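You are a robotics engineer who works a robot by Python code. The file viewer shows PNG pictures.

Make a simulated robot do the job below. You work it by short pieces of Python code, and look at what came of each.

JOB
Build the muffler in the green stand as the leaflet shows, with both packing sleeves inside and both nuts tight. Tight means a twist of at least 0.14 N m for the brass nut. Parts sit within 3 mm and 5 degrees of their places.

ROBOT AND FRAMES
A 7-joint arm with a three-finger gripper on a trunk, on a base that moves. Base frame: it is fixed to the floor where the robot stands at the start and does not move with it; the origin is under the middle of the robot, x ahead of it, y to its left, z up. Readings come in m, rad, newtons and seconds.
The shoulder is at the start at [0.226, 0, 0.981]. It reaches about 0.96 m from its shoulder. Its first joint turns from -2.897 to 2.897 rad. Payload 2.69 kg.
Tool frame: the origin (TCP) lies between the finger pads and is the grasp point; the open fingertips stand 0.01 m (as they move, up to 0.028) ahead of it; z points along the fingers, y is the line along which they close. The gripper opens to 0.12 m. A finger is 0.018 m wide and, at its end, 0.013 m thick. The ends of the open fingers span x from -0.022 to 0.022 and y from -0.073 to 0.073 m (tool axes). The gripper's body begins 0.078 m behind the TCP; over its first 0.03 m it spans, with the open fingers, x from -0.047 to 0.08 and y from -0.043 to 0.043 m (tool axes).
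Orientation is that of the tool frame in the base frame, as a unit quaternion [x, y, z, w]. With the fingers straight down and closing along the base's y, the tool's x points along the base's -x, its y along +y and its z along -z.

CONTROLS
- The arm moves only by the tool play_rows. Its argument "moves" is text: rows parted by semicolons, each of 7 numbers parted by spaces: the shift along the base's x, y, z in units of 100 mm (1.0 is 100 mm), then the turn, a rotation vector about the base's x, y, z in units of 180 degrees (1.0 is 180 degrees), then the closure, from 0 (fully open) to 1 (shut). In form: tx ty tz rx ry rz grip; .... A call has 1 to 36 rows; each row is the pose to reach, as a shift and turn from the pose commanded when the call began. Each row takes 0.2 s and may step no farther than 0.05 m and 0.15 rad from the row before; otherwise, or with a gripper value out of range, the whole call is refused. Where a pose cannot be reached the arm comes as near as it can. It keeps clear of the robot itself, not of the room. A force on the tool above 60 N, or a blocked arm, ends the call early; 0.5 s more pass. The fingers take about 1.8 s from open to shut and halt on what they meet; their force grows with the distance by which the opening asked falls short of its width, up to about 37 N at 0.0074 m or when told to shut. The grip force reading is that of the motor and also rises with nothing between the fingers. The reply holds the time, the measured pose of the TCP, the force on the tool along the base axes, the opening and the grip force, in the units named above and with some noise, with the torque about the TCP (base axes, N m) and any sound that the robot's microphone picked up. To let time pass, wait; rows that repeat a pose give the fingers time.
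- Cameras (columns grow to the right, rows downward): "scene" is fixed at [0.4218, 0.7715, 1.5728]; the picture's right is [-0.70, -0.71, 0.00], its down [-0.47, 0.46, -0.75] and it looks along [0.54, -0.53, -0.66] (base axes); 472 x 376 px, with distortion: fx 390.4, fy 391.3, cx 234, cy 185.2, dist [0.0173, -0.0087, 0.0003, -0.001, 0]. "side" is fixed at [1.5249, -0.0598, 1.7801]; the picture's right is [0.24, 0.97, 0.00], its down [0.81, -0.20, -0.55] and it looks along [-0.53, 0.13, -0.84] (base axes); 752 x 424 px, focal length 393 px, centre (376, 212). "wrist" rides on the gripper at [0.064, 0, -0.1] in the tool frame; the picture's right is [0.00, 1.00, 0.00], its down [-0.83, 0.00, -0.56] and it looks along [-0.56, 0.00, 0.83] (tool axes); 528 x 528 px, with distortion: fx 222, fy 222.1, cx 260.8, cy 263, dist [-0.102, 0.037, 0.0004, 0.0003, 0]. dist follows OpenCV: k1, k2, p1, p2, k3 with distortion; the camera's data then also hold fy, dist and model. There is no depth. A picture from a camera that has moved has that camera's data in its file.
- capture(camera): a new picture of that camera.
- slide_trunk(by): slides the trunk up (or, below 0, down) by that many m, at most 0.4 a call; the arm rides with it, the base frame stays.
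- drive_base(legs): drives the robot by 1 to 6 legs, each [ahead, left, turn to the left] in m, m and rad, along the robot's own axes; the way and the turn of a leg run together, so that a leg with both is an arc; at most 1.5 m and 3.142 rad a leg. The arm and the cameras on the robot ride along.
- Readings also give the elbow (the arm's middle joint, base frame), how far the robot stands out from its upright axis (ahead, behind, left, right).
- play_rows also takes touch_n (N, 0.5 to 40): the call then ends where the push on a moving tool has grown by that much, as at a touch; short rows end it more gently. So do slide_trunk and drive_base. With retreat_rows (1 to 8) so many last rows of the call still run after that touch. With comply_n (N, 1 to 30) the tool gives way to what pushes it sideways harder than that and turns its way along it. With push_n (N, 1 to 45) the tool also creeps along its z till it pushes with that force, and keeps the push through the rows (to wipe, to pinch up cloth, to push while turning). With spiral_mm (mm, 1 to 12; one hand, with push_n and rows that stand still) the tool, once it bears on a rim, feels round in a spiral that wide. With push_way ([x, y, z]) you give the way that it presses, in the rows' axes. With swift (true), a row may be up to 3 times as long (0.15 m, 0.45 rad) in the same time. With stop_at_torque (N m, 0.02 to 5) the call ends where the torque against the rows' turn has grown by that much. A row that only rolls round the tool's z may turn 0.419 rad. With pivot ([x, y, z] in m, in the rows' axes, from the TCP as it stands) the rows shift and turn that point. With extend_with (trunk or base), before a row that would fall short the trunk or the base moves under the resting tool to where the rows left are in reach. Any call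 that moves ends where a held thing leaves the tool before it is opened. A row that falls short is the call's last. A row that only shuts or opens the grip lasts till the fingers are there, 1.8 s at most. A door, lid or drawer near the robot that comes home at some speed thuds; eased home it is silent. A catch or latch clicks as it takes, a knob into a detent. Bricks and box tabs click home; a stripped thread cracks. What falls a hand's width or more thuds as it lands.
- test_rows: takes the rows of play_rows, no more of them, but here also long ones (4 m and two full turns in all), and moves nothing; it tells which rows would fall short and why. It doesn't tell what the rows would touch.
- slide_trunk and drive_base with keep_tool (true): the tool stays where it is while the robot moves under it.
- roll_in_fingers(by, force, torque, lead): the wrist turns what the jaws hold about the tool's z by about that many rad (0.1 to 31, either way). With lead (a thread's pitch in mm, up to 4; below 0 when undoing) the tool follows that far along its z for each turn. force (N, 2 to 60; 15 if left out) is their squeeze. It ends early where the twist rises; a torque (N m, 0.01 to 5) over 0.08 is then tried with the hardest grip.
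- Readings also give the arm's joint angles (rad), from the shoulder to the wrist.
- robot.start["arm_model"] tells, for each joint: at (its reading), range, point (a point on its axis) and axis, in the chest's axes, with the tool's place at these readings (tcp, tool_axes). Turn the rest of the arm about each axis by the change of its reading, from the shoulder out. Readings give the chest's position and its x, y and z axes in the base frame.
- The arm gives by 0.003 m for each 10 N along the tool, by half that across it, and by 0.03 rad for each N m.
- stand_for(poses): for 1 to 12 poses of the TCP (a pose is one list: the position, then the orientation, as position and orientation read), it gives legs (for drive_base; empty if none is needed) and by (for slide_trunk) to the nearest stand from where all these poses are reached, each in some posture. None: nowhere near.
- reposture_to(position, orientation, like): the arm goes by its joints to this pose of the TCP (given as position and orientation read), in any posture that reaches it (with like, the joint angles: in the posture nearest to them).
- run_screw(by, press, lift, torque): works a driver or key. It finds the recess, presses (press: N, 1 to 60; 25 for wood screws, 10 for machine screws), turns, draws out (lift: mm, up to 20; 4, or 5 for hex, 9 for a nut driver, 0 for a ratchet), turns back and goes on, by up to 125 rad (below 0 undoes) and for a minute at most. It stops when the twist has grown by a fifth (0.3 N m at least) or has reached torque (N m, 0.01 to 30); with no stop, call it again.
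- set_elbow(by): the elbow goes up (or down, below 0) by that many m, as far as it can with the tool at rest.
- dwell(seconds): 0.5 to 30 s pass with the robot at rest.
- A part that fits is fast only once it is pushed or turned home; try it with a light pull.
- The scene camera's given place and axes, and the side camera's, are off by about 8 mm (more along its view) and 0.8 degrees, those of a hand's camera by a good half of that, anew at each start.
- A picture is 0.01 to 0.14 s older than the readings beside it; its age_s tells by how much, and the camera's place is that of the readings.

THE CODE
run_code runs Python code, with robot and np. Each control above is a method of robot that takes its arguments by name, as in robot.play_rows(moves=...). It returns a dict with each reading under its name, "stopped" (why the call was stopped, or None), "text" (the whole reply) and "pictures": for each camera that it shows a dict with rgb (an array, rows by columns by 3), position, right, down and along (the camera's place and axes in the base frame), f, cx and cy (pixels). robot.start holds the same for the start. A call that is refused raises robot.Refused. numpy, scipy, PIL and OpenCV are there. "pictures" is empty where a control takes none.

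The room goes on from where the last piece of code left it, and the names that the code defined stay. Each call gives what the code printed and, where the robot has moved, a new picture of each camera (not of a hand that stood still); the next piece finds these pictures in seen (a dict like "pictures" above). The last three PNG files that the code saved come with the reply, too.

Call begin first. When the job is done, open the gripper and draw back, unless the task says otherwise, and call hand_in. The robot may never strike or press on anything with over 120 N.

Request:
begin()

```text
The code runs in /workdir/runs/start0.
t: 0.0
position: [0.5131, -0.1311, 1.0137]
orientation: [0.0, 1.0, 0.0, 0.001]
force: [0.4, -0.6, -1.0]
moment: [0.0, -0.02, -0.02]
finger_gap: 0.12
grip_force: 0.0
joint angles: [1.576, 1.866, -0.922, 2.119, -0.946, 1.92, -2.384]
elbow: [0.2541, -0.3388, 1.1063]
trunk travel left (down, up): [-0.558, 0.055]
robot x, y, heading: [-0.0012, 0.0012, -0.004]
stands out: [0.564, 0.306, 0.306, 0.413]
chest position: [0.1262, 0.0006, 0.9824]
chest axes: [[1.0, 0.0, 0.0], [0.0, 1.0, 0.0], [0.0, 0.0, 1.0]]
at 0 s; pictures: scene, wrist, side
```

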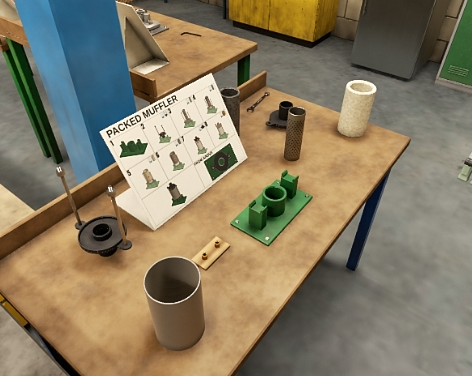

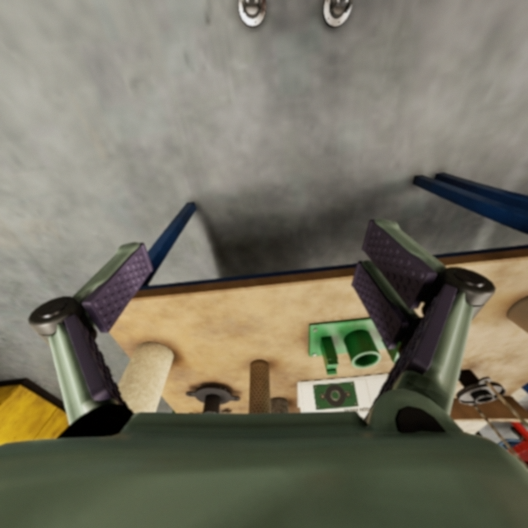

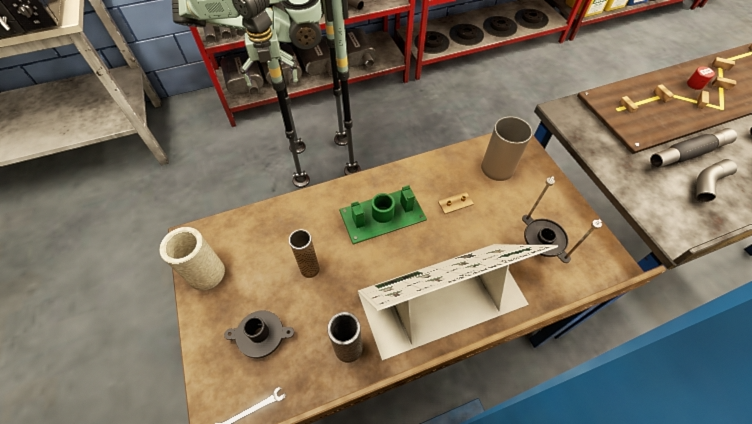

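```python
from PIL import Image
import cv2, json
print(robot.start.keys())
print(robot.start['arm_model'])
for k,v in robot.start['pictures'].items():
    print(k,{a:b for a,b in v.items() if a!='rgb'})
def up(img,box=None,s=3,name='a.png'):
    im=Image.fromarray(np.asarray(img).astype(np.uint8))
    if box: im=im.crop(box)
    im=im.resize((int(im.width*s),int(im.height*s)),Image.LANCZOS)
    im.save(name)
P=robot.start['pictures']
up(P['scene']['rgb'],(90,60,270,240),6,'a.png')
up(P['scene']['rgb'],None,3,'b.png')
up(P['side']['rgb'],(140,100,680,424),2.6,'c.png')
print([m for m in dir(robot) if not m.startswith('_')])
```

```text
dict_keys(['stopped', 'text', 't', 'position', 'orientation', 'force', 'moment', 'finger_gap', 'grip_force', 'joint angles', 'elbow', 'trunk travel left (down, up)', 'robot x, y, heading', 'stands out', 'chest position', 'chest axes', 'pictures', 'arm_model'])
{'at': [1.57551, 1.86576, -0.92188, 2.11866, -0.94649, 1.92004, -2.38482], 'range': [[-2.86234, 2.86234], [-1.15192, 2.16421], [-2.56563, 2.56563], [0.03491, 2.56563], [-2.86234, 2.86234], [-2.00713, 2.00713], [-3.00197, 3.00197]], 'point': [[0.1, 0.0, 0.1], [0.1, 0.0, 0.0], [0.0995, -0.1033, 0.0314], [0.1265, -0.3384, 0.1251], [0.2197, -0.2897, 0.1839], [0.387, -0.1318, 0.2676], [0.387, -0.1318, 0.1976]], 'axis': [[0.0, 0.0, -1.0], [-1.0, 0.0048, 0.0], [-0.0046, -0.9568, 0.2908], [-0.6032, 0.2345, 0.7623], [0.6832, 0.6451, 0.3421], [-0.6865, 0.7271, -0.0002], [0.0001, -0.0001, -1.0]], 'slides': [False, False, False, False, False, False, False], 'tcp': [0.387, -0.1318, 0.0322], 'tool_axes': [[-1.0, 0.0001, -0.0001], [0.0001, 1.0, -0.0001], [0.0001, -0.0001, -1.0]]}
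scene {'position': array([0.4218, 0.7715, 1.5728]), 'right': array([-0.7021, -0.712 ,  0.    ]), 'down': array([-0.4687,  0.4622, -0.7528]), 'along': array([ 0.536 , -0.5286, -0.6583]), 'f': 390.4, 'cx': 234.0, 'cy': 185.2, 'fy': 391.3, 'dist': array([ 0.0173, -0.0087,  0.0003, -0.001 ,  0.    ]), 'model': 'radial', 'age_s': 0.085}
wrist {'position': array([ 0.4486, -0.1314,  1.1127]), 'right': array([-4.5e-03,  1.0e+00, -7.0e-04]), 'down': array([0.8306, 0.0041, 0.5567]), 'along': array([ 0.5567,  0.0019, -0.8307]), 'f': 222.0, 'cx': 260.8, 'cy': 263.0, 'fy': 222.1, 'dist': array([-0.102 ,  0.037 ,  0.0004,  0.0003,  0.    ]), 'model': 'radial', 'age_s': 0.114}
side {'position': array([ 1.5249, -0.0598,  1.7801]), 'right': array([0.2394, 0.9709, 0.    ]), 'down': array([ 0.8126, -0.2003, -0.5473]), 'along': array([-0.5314,  0.131 , -0.8369]), 'f': 393.0, 'cx': 376.0, 'cy': 212.0, 'age_s': 0.107}
['Refused', 'start']
at 0 s; pictures: a.png, b.png, c.png
```

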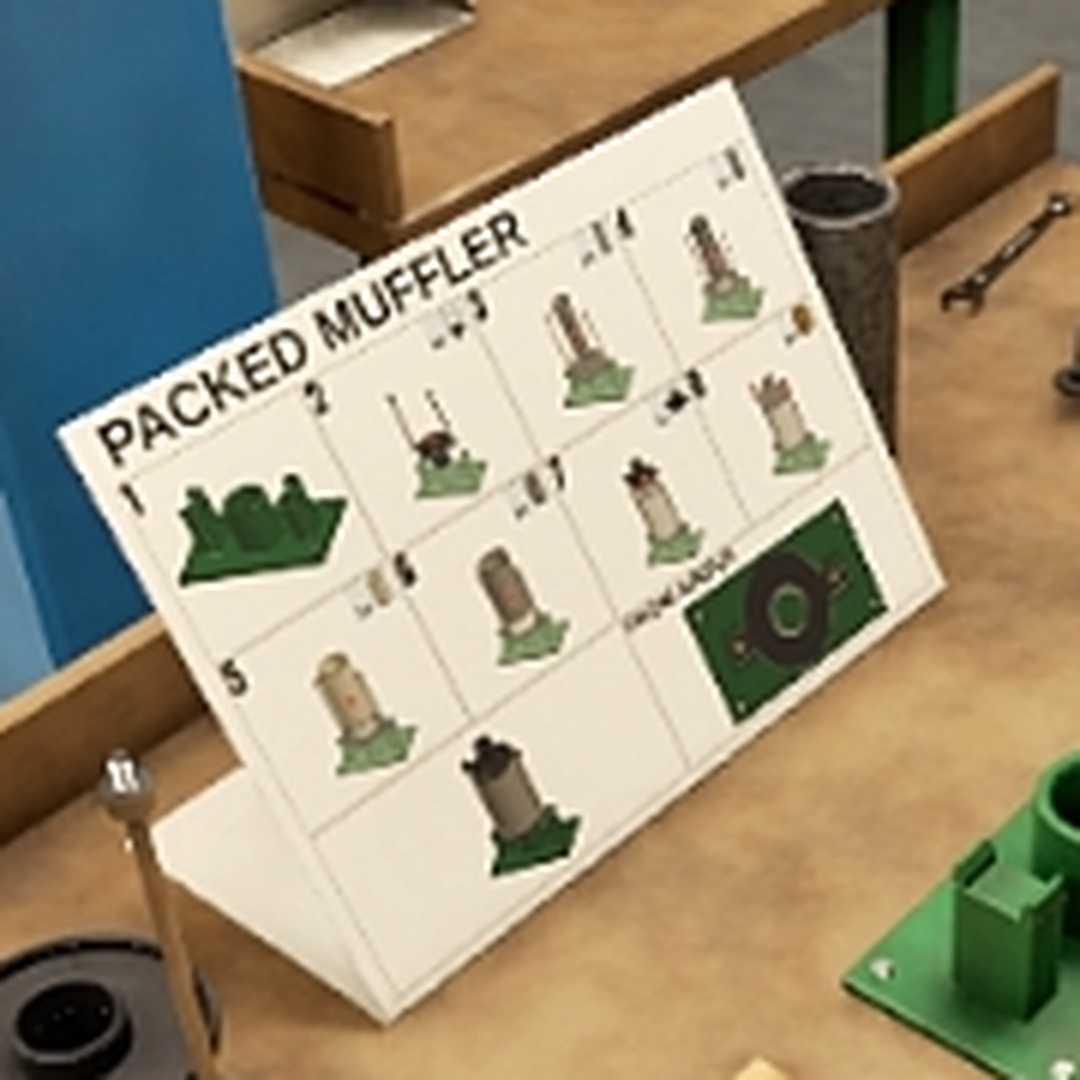

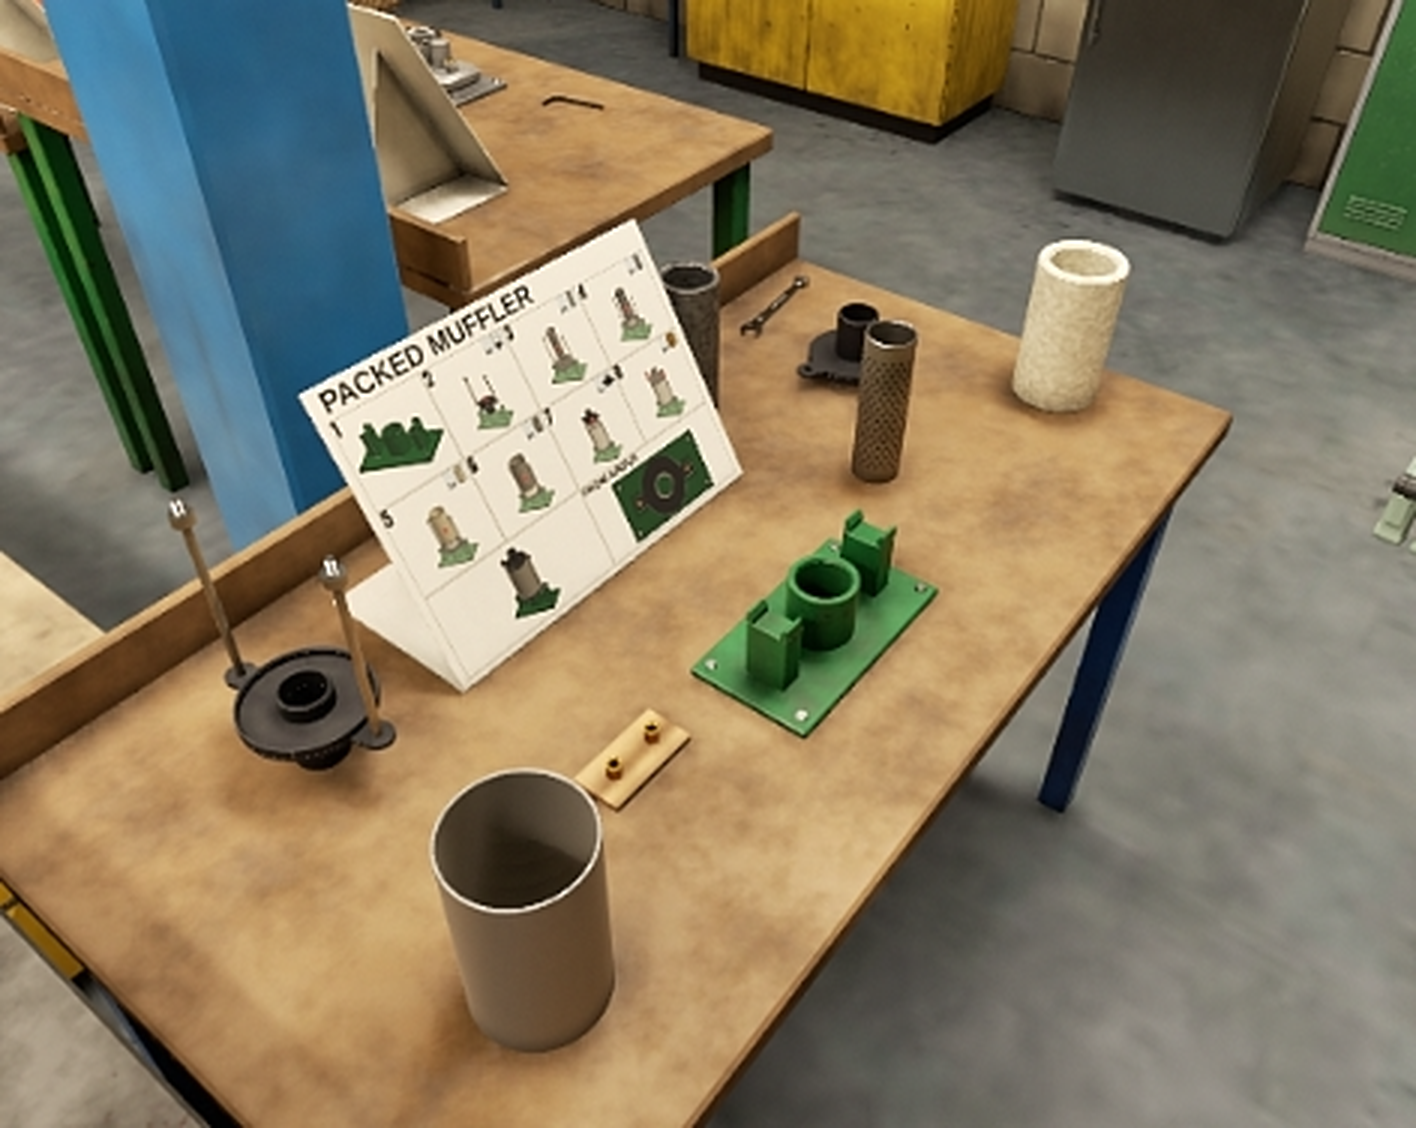

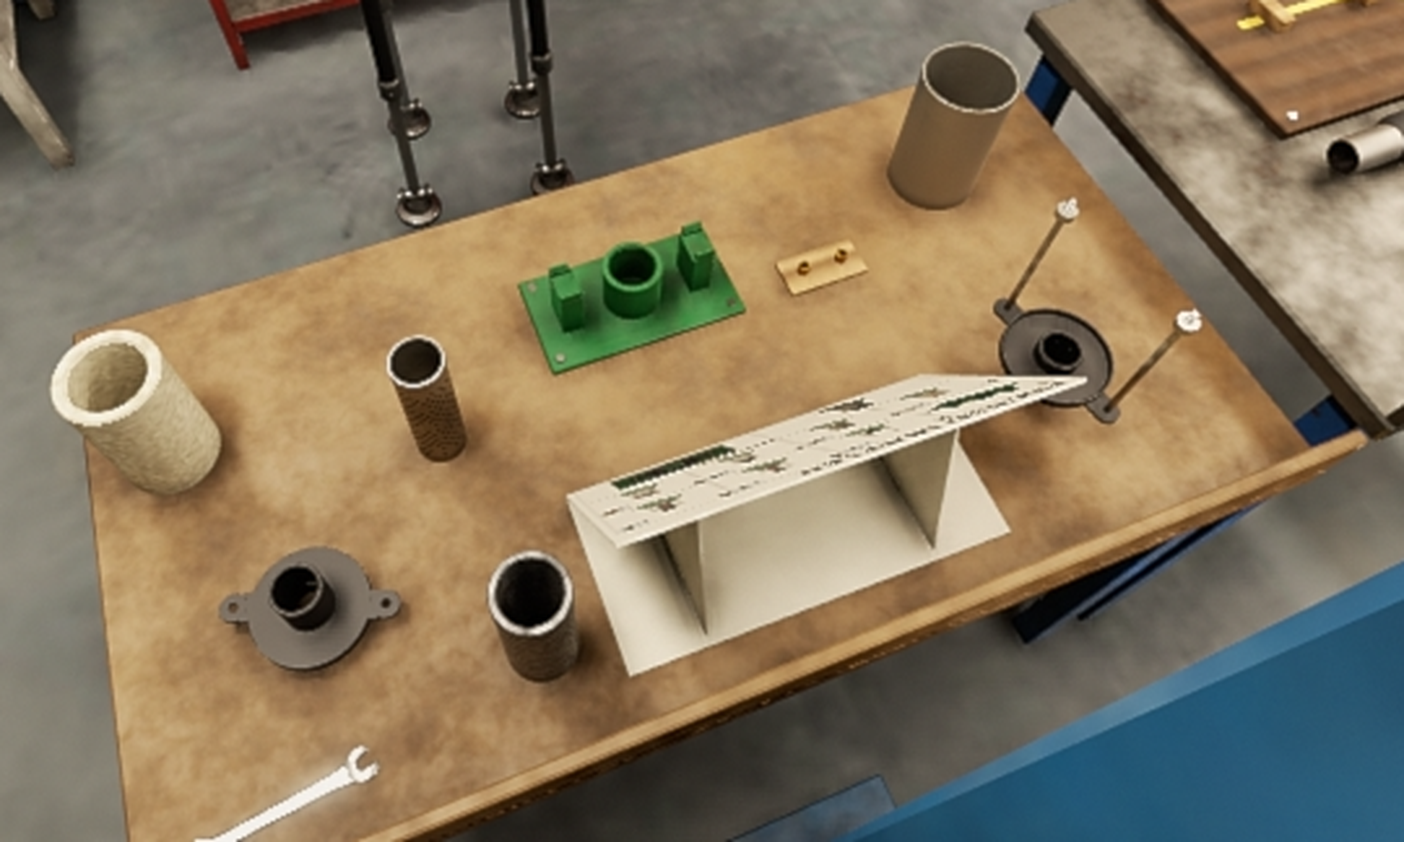

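```python
from scipy.spatial.transform import Rotation as Rot
from scipy.optimize import least_squares
np.set_printoptions(precision=4,suppress=True,linewidth=160)
def camK(c):
    return np.array([[c['f'],0,c['cx']],[0,c.get('fy',c['f']),c['cy']],[0,0,1.]]), np.array(c.get('dist',np.zeros(5)),float)
def camR(c):
    R=np.array([c['right'],c['down'],c['along']],float).T
    u,s,vt=np.linalg.svd(R); return u@vt
def ray(c,u,v):
    K,d=camK(c)
    p=cv2.undistortPointsIter(np.array([[[u,v]]],float),K,d,None,None,(3,100,1e-9))[0,0]
    r=camR(c)@np.array([p[0],p[1],1]); return np.array(c['position'],float), r/np.linalg.norm(r)
def proj(c,X):
    K,d=camK(c); X=np.atleast_2d(X).astype(float)
    Xc=(X-np.array(c['position']))@camR(c)
    p,_=cv2.projectPoints(Xc,np.zeros(3),np.zeros(3),K,d); return p[:,0,:]
def onz(c,u,v,z):
    o,r=ray(c,u,v); return o+r*(z-o[2])/r[2]
def tri(obs):
    A=np.zeros((3,3));b=np.zeros(3)
    rs=[ray(*o) for o in obs]
    for o,r in rs:
        M=np.eye(3)-np.outer(r,r);A+=M;b+=M@o
    X=np.linalg.solve(A,b)
    return X,[float(np.linalg.norm((np.eye(3)-np.outer(r,r))@(X-o))) for o,r in rs]
sc=P['scene'];sd=P['side']
def S(x,y): return (sc,x/3-0.33,y/3-0.33)
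def D(x,y): return (sd,x/2.6+140-.31,y/2.6+100-.31)
pts={'stand c1':(S(804,737),D(701,225)),
'stand c2':(S(692,671),D(745,309)),
'stand c3':(S(938,591),D(519,287)),
'stand ring top':(S(823,578),D(632,264)),
'nutA':(S(613,765),D(841,254)),'nutB':(S(651,729),D(804,267)),
'shell top':(S(516,840),D(970,77)),
'white top':(S(1085,261),D(106,377)),
'perf top':(S(891,332),D(416,360)),
'dark top':(S(689,274),D(531,593)),
'cap top':(S(858,312),D(297,589)),
'rodnear':(S(331,567),D(1067,208)),
'rodfar':(S(178,511),D(1188,321)),
'bottomcap spigot':(S(304,691),D(1059,350)),
'table corner':(S(1232,412),D(74,335)),
'leaf TL':(S(299,394),D(1086,380)),
'leaf TR':(S(635,219),D(618,547)),
'leaf BR':(S(742,473),D(568,496)),
'spanner':(S(750,328),D(362,764)),
}
for k,v in pts.items(): print(k,*tri(v))
```

```text
stand c1 [0.8291 0.2305 0.781 ] [0.0110102495520016, 0.011010249552001495]
stand c2 [0.9553 0.2457 0.7795] [0.010128304882945431, 0.010128304882945506]
stand c3 [ 0.8631 -0.0044  0.7797] [0.008374900294124028, 0.008374900294123844]
stand ring top [0.9092 0.1213 0.8474] [0.01015972619377468, 0.010159726193774699]
nutA [0.9156 0.3765 0.7919] [0.010266842138878539, 0.010266842138878615]
nutB [0.9227 0.3272 0.7916] [0.009818394837037071, 0.009818394837037232]
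shell top [0.8149 0.538  0.9469] [0.009020177215781845, 0.009020177215781583]
white top [ 0.9844 -0.4001  0.9522] [0.006746996764199692, 0.0067469967641996505]
perf top [ 1.0372 -0.12    0.9541] [0.009267089285406625, 0.009267089285406566]
dark top [ 1.2727 -0.0586  0.9526] [0.009286006289070682, 0.00928600628907077]
cap top [ 1.1899 -0.264   0.8588] [0.009356664396865248, 0.009356664396865201]
rodnear [1.0508 0.5116 1.0108] [0.010460469082663024, 0.010460469082663038]
rodfar [1.1896 0.5593 1.0079] [0.010838188734153903, 0.010838188734154007]
bottomcap spigot [1.1187 0.5348 0.8447] [0.010739424930150765, 0.010739424930151023]
table corner [ 0.8078 -0.5076  0.7816] [0.007208710051808767, 0.007208710051808941]
leaf TL [1.2324 0.426  1.0324] [0.010735432106990479, 0.01073543210699069]
leaf TR [1.2804 0.0114 1.0371] [0.008764166971868602, 0.008764166971868518]
leaf BR [ 1.1311 -0.0028  0.7827] [0.009916289112743048, 0.009916289112743127]
spanner [ 1.3367 -0.2335  0.7882] [0.011841951306656702, 0.01184195130665675]
at 0 s; pictures: none, as the robot has not moved
```

```python
up(P['side']['rgb'],(140,0,420,200),5,'a.png')
for z in (0.765,0.775):
    print(z,[onz(*D(*p),z) for p in [(74,335),(500,203),(915,87)]],[onz(*S(*p),z) for p in [(1232,412),(960,770),(700,1120)]])
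print(onz(sd,301,180,0),onz(sd,352,168,0),onz(sd,297,146,0),onz(sd,341,138,0))
print(robot.start['text'])
```

```text
0.765 [array([ 0.7886, -0.5212,  0.765 ]), array([ 0.7159, -0.0087,  0.765 ]), array([0.6537, 0.578 , 0.765 ])] [array([ 0.8174, -0.5228,  0.765 ]), array([0.7235, 0.161 , 0.765 ]), array([0.6706, 0.5287, 0.765 ])]
0.775 [array([ 0.7958, -0.5167,  0.775 ]), array([ 0.7239, -0.0092,  0.775 ]), array([0.6623, 0.5717, 0.775 ])] [array([ 0.8125, -0.5067,  0.775 ]), array([0.7198, 0.1686, 0.775 ]), array([0.6675, 0.5318, 0.775 ])]
[ 0.0798 -0.1451  0.    ] [0.063  0.1563 0.    ] [-0.1858 -0.1327  0.    ] [-0.1869  0.1398  0.    ]
t: 0.0
position: [0.5131, -0.1311, 1.0137]
orientation: [0.0, 1.0, 0.0, 0.001]
force: [0.4, -0.6, -1.0]
moment: [0.0, -0.02, -0.02]
finger_gap: 0.12
grip_force: 0.0
joint angles: [1.576, 1.866, -0.922, 2.119, -0.946, 1.92, -2.384]
elbow: [0.2541, -0.3388, 1.1063]
trunk travel left (down, up): [-0.558, 0.055]
robot x, y, heading: [-0.0012, 0.0012, -0.004]
stands out: [0.564, 0.306, 0.306, 0.413]
chest position: [0.1262, 0.0006, 0.9824]
chest axes: [[1.0, 0.0, 0.0], [0.0, 1.0, 0.0], [0.0, 0.0, 1.0]]
at 0 s; pictures: a.png
```

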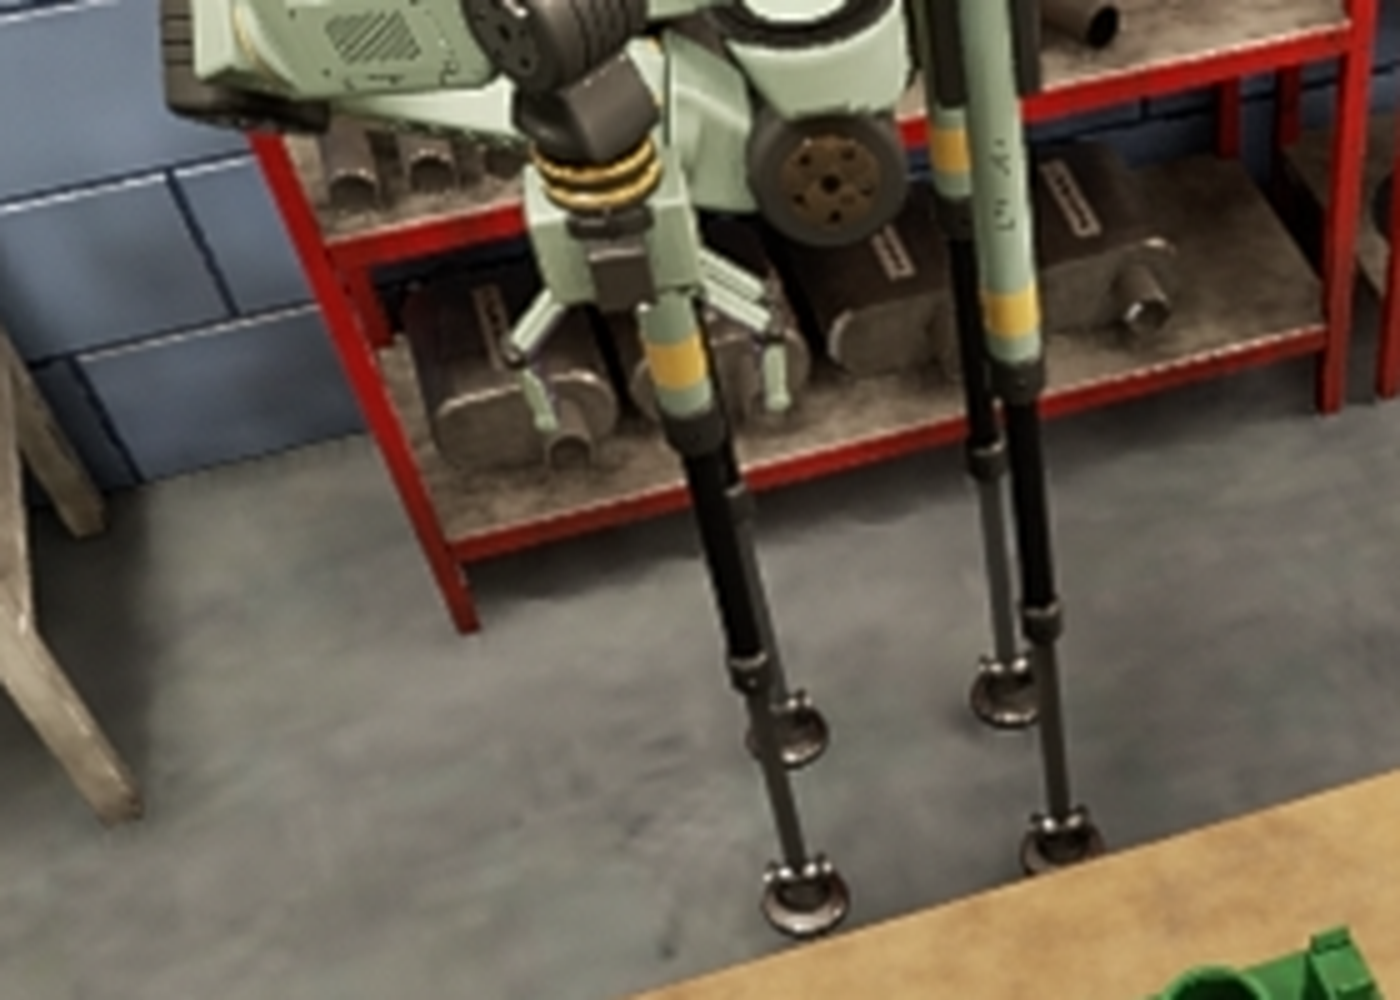

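```python
last=robot.start
LOG=[]
GR=[0.0]
def upd(r,show=False):
    global last
    last=r
    if show: print(r['text'])
    elif r.get('stopped'): print('STOPPED:',r['stopped'])
    return r
def pose(r=None):
    r=r or last
    return np.array(r['position'],float),Rot.from_quat(r['orientation'])
def Rdown(yaw=0,tilt=0):
    # yaw deg about base z; tilt deg: fingers swing toward -tool x (forward at yaw 0)
    return Rot.from_euler('z',yaw,degrees=True)*Rot.from_euler('y',-tilt,degrees=True)*Rot.from_quat([0,1,0,0])
def fmt(rows): return '; '.join(' '.join('%.5f'%x for x in r) for r in rows)
def mkrows(dp,drv,g,step=0.03,astep=0.1,hold=0,nmin=1):
    n=max(nmin,int(np.ceil(np.linalg.norm(dp)/step-1e-9)),int(np.ceil(np.linalg.norm(drv)/astep-1e-9)))
    rows=[list(np.array(dp)*10*(i/n))+list(np.array(drv)/np.pi*(i/n))+[g] for i in range(1,n+1)]
    return rows+[rows[-1]]*hold
def st(r=None):
    r=r or last
    p,R=pose(r); z=R.apply([0,0,1]); x=R.apply([-1,0,0])
    print('t %.1f p'%r['t'],p,'zaxis',z,'yaw %.1f'%np.degrees(np.arctan2(x[1],x[0])),'F',r['force'],'M',r['moment'],'gap',r['finger_gap'],'gf',r['grip_force'])
def rel(dp=(0,0,0),drv=(0,0,0),g=None,step=0.03,astep=0.1,hold=0,show=False,nmin=1,**kw):
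    if g is not None: GR[0]=g
    rows=mkrows(np.array(dp,float),np.array(drv,float),GR[0],step,astep,hold,nmin)
    assert len(rows)<=36,len(rows)
    r=upd(robot.play_rows(moves=fmt(rows),**kw),show); return r
def delta(p,R):
    p0,R0=pose()
    if p is None: p=p0
    drv=np.zeros(3) if R is None else (R*R0.inv()).as_rotvec()
    return np.array(p,float)-p0,drv
def test(p,R=None):
    dp,drv=delta(p,R)
    r=robot.test_rows(moves=fmt(mkrows(dp,drv,GR[0],0.04,0.12)))
    print(r['text']); return r
def goto(p,R=None,**kw):
    dp,drv=delta(p,R)
    return rel(dp,drv,**kw)
r=upd(robot.slide_trunk(by=0.05),True)
r=rel((0,0.1,0.12),show=True)
r=upd(robot.drive_base(legs=[[0.28,0.06,0.12]]),True)
```

```text
t: 1.2
position: [0.513, -0.1332, 1.0627]
orientation: [0.0, 1.0, 0.0, 0.001]
force: [0.1, 0.2, -0.7]
moment: [-0.03, 0.0, -0.01]
finger_gap: 0.12
grip_force: 0.0
joint angles: [1.576, 1.866, -0.922, 2.117, -0.946, 1.922, -2.386]
elbow: [0.2502, -0.3374, 1.1558]
trunk travel left (down, up): [-0.608, 0.005]
robot x, y, heading: [-0.0012, 0.0012, -0.004]
stands out: [0.564, 0.306, 0.306, 0.413]
chest position: [0.1256, 0.0007, 1.031]
chest axes: [[1.0, 0.0, -0.0001], [0.0, 1.0, 0.0], [0.0001, 0.0, 1.0]]
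t: 2.6
position: [0.5122, -0.0665, 1.1424]
orientation: [0.0, 1.0, 0.0, 0.001]
force: [0.6, -0.5, -0.1]
moment: [-0.01, -0.03, -0.02]
finger_gap: 0.12
grip_force: 0.0
joint angles: [1.391, 1.997, -0.791, 1.979, -0.796, 2.009, -2.192]
elbow: [0.3079, -0.3077, 1.2005]
out of reach, approached as far as the arm can: row 5 (row 5: the arm would meet the robot's body; short by 0.026 m and 0.0 rad)
joints allow a turn about the tool's z of: [0.0, -0.698]
trunk travel left (down, up): [-0.608, 0.005]
robot x, y, heading: [-0.0012, 0.0012, -0.004]
stands out: [0.563, 0.306, 0.306, 0.381]
chest position: [0.1251, 0.0003, 1.0318]
chest axes: [[1.0, 0.0, -0.0001], [0.0, 1.0, 0.0002], [0.0001, -0.0002, 1.0]]
t: 4.8
position: [0.7962, 0.0696, 1.1426]
orientation: [-0.057, 0.998, 0.0, 0.0]
force: [1.2, -0.4, 0.2]
moment: [-0.02, 0.03, -0.02]
finger_gap: 0.12
grip_force: 0.0
joint angles: [1.393, 1.997, -0.787, 1.981, -0.794, 2.009, -2.192]
elbow: [0.6199, -0.1955, 1.2019]
trunk travel left (down, up): [-0.608, 0.005]
robot x, y, heading: [0.2786, 0.0762, 0.115]
stands out: [0.563, 0.306, 0.306, 0.381]
chest position: [0.4055, 0.0915, 1.0316]
chest axes: [[0.9934, 0.1151, -0.0005], [-0.1151, 0.9934, -0.0001], [0.0005, 0.0002, 1.0]]
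at 5 s; pictures: scene, wrist, side
```

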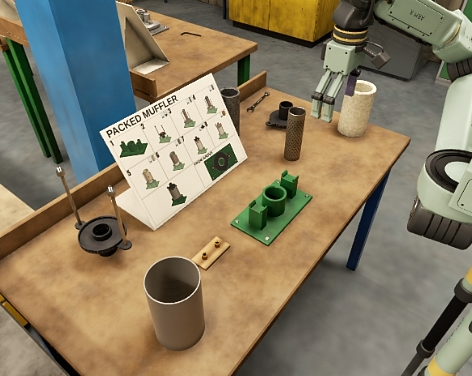

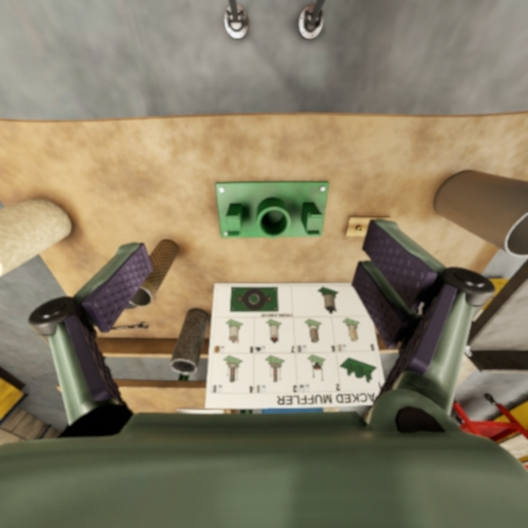

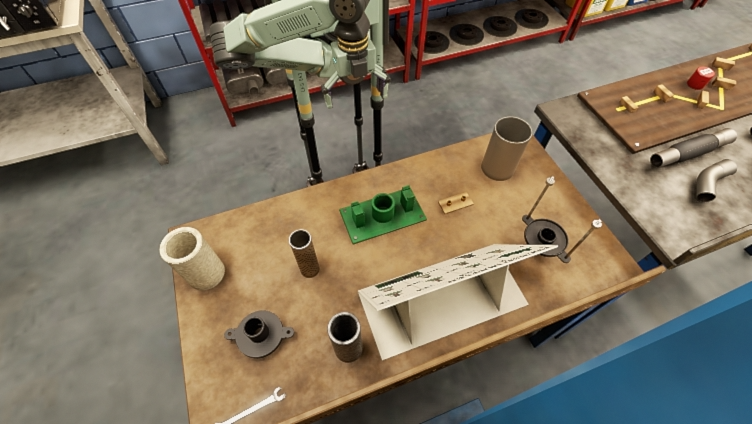

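```python
AM=robot.start['arm_model']
q0=np.array(AM['at']);AX=np.array(AM['axis']);AX/=np.linalg.norm(AX,axis=1)[:,None];PT=np.array(AM['point']);RNG=np.array(AM['range'])
T0p=np.array(AM['tcp']);T0R=np.array(AM['tool_axes']).T
def fk(q):
    R=np.eye(3);t=np.zeros(3);js=[]
    for i in range(7):
        js.append(R@PT[i]+t)
        Ri=Rot.from_rotvec(AX[i]*(q[i]-q0[i])).as_matrix()
        t=R@(PT[i]-Ri@PT[i])+t;R=R@Ri
    return R@T0p+t,R@T0R,js
def chest(r=None):
    r=r or last
    return np.array(r['chest position']),np.array(r['chest axes']).T
cp,cR=chest();p,R,js=fk(np.array(last['joint angles']));print(cp+cR@p,last['position'])
def ik(p,R,ch=None,n=12,seed=None,margin=0.03):
    cp,cR=ch or chest()
    pl=cR.T@(np.array(p)-cp);Rl=cR.T@R.as_matrix()
    def f(q):
        a,b,_=fk(q);return np.r_[(a-pl),0.3*Rot.from_matrix(b@Rl.T).as_rotvec()]
    rs=np.random.RandomState(0);out=[]
    for i in range(n):
        s=np.array(seed if seed is not None else last['joint angles']) if i==0 else rs.uniform(RNG[:,0]+margin,RNG[:,1]-margin)
        s=np.clip(s,RNG[:,0]+margin+1e-4,RNG[:,1]-margin-1e-4)
        o=least_squares(f,s,bounds=(RNG[:,0]+margin,RNG[:,1]-margin),max_nfev=60)
        out.append((np.linalg.norm(o.fun),o.x))
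    return out
CAMP=np.array([0.064,0,-0.1])
def tcp_for_cam(c,R): return np.array(c)-R.apply(CAMP)
Rl=Rdown(6.6,26)
lc=np.array([1.18,0.21,0.907]);ln=np.array([-0.86,-0.1,0.5])
pl=tcp_for_cam(lc+0.24*ln,Rl);print(pl)
test(pl,Rl)
```

```text
[0.7959 0.0698 1.1428] [0.7962, 0.0696, 1.1426]
[1.0743 0.1977 0.9652]
every row is in reach
at 5 s; pictures: scene, wrist, side
```

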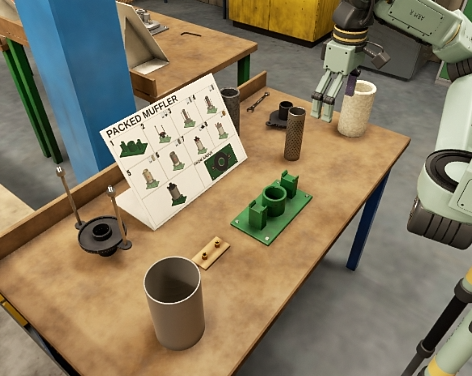

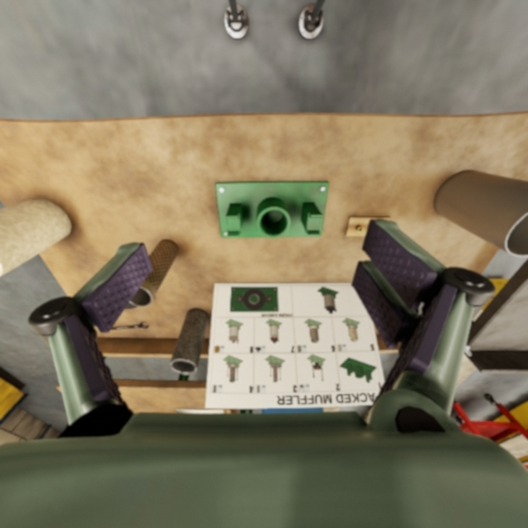

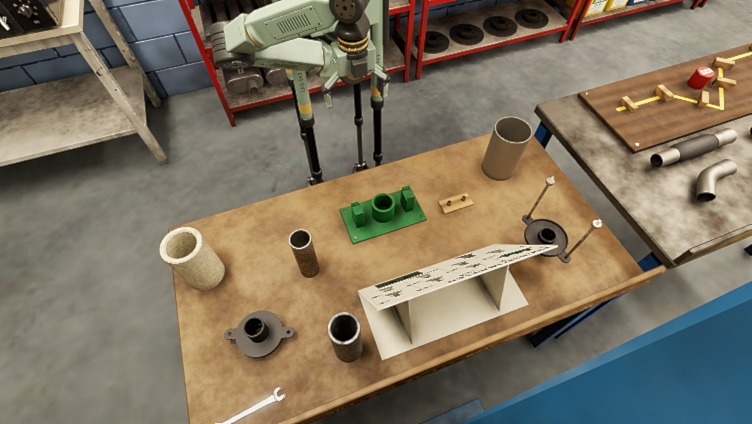

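```python
VIEWS={}
def cap(name=None,cam='wrist'):
    r=robot.capture(camera=cam)
    c=r['pictures'][cam]
    if 'position' in r: upd(r); c['tool']=pose(r)
    if name: VIEWS[name]=c
    return c
def wshow(c,box=None,s=2.5,name='a.png',flip=True):
    im=Image.fromarray(np.asarray(c['rgb']).astype(np.uint8))
    if box: im=im.crop(box)
    im=im.resize((int(im.width*s),int(im.height*s)),Image.BICUBIC)
    if flip: im=im.rotate(180)
    im.save(name)
cap('v0')
goto(pl,Rl);st()
c=cap('leaf0');wshow(c)
print(c.keys())
```

```text
t 7.7 p [1.0752 0.1986 0.9646] zaxis [ 0.4328  0.0468 -0.9003] yaw 6.8 F [0.2, 0.0, 0.0] M [0.0, -0.01, -0.01] gap 0.12 gf 0.0
dict_keys(['position', 'right', 'down', 'along', 'f', 'cx', 'cy', 'fy', 'dist', 'model', 'age_s', 'rgb'])
at 8 s; pictures: scene, wrist, side, a.png
```

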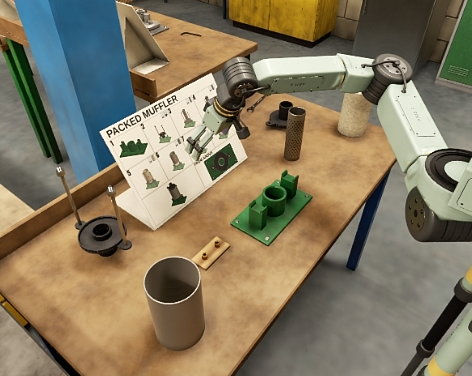

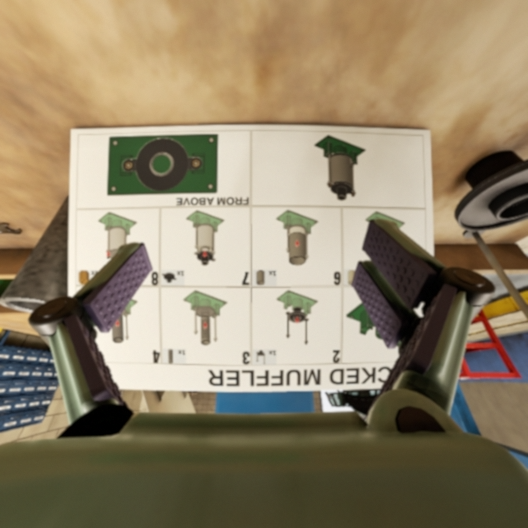

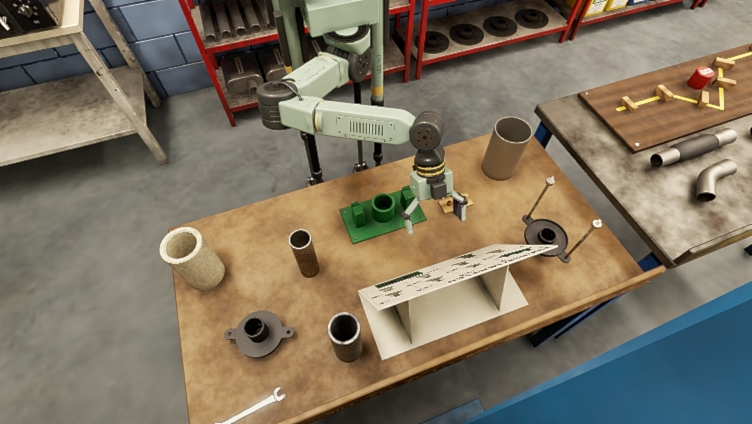

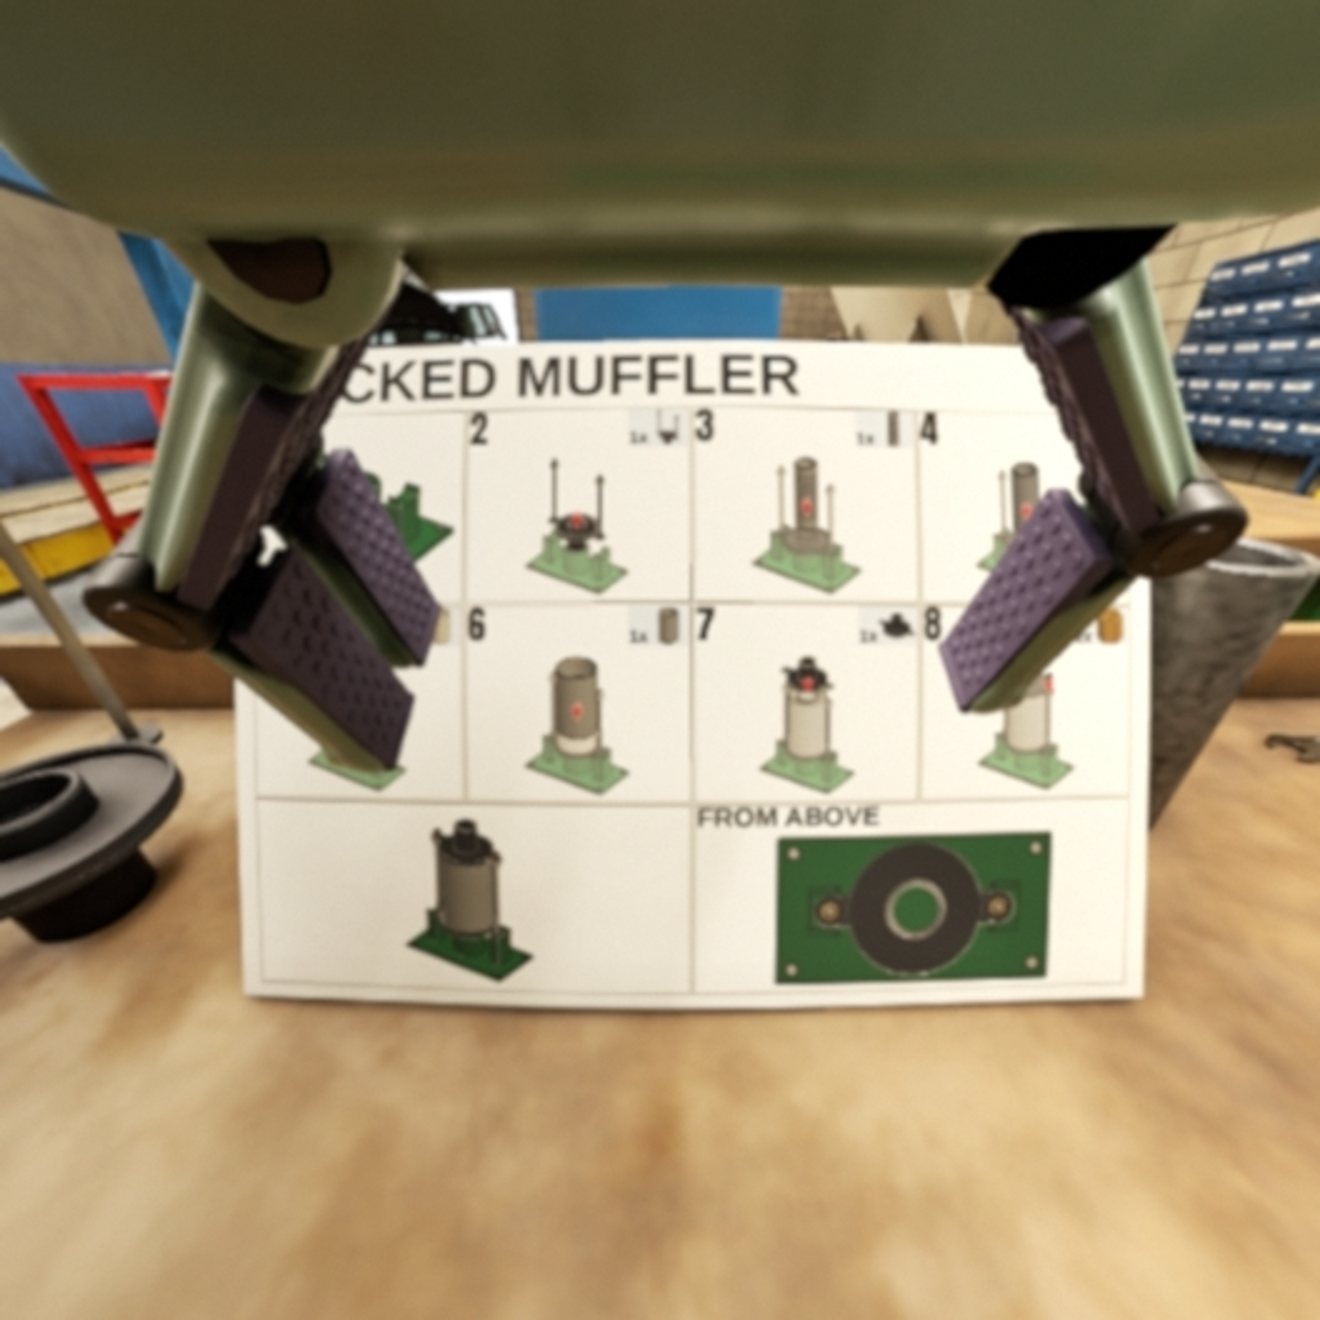

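```python
lr=np.array([0.115,-0.993,0]);lu=np.cross(ln,lr);lu/=np.linalg.norm(lu);print(lu)
if lu[2]<0: lu=-lu
goto(tcp_for_cam(lc+0.185*ln+0.11*lr+0.03*lu,Rl),Rl);c1=cap('leafR')
goto(tcp_for_cam(lc+0.185*ln-0.10*lr+0.03*lu,Rl),Rl);c2=cap('leafL')
wshow(c1,(110,130,420,400),4.5,'a.png');wshow(c2,(110,130,420,400),4.5,'b.png')
st()
```

```text
[0.4968 0.0575 0.866 ]
t 11.3 p [1.1289 0.3053 0.9649] zaxis [ 0.4366  0.0437 -0.8986] yaw 6.4 F [0.7, -0.1, 0.6] M [0.03, 0.01, 0.05] gap 0.12 gf 0.0
at 11 s; pictures: scene, wrist, side, a.png, b.png
```

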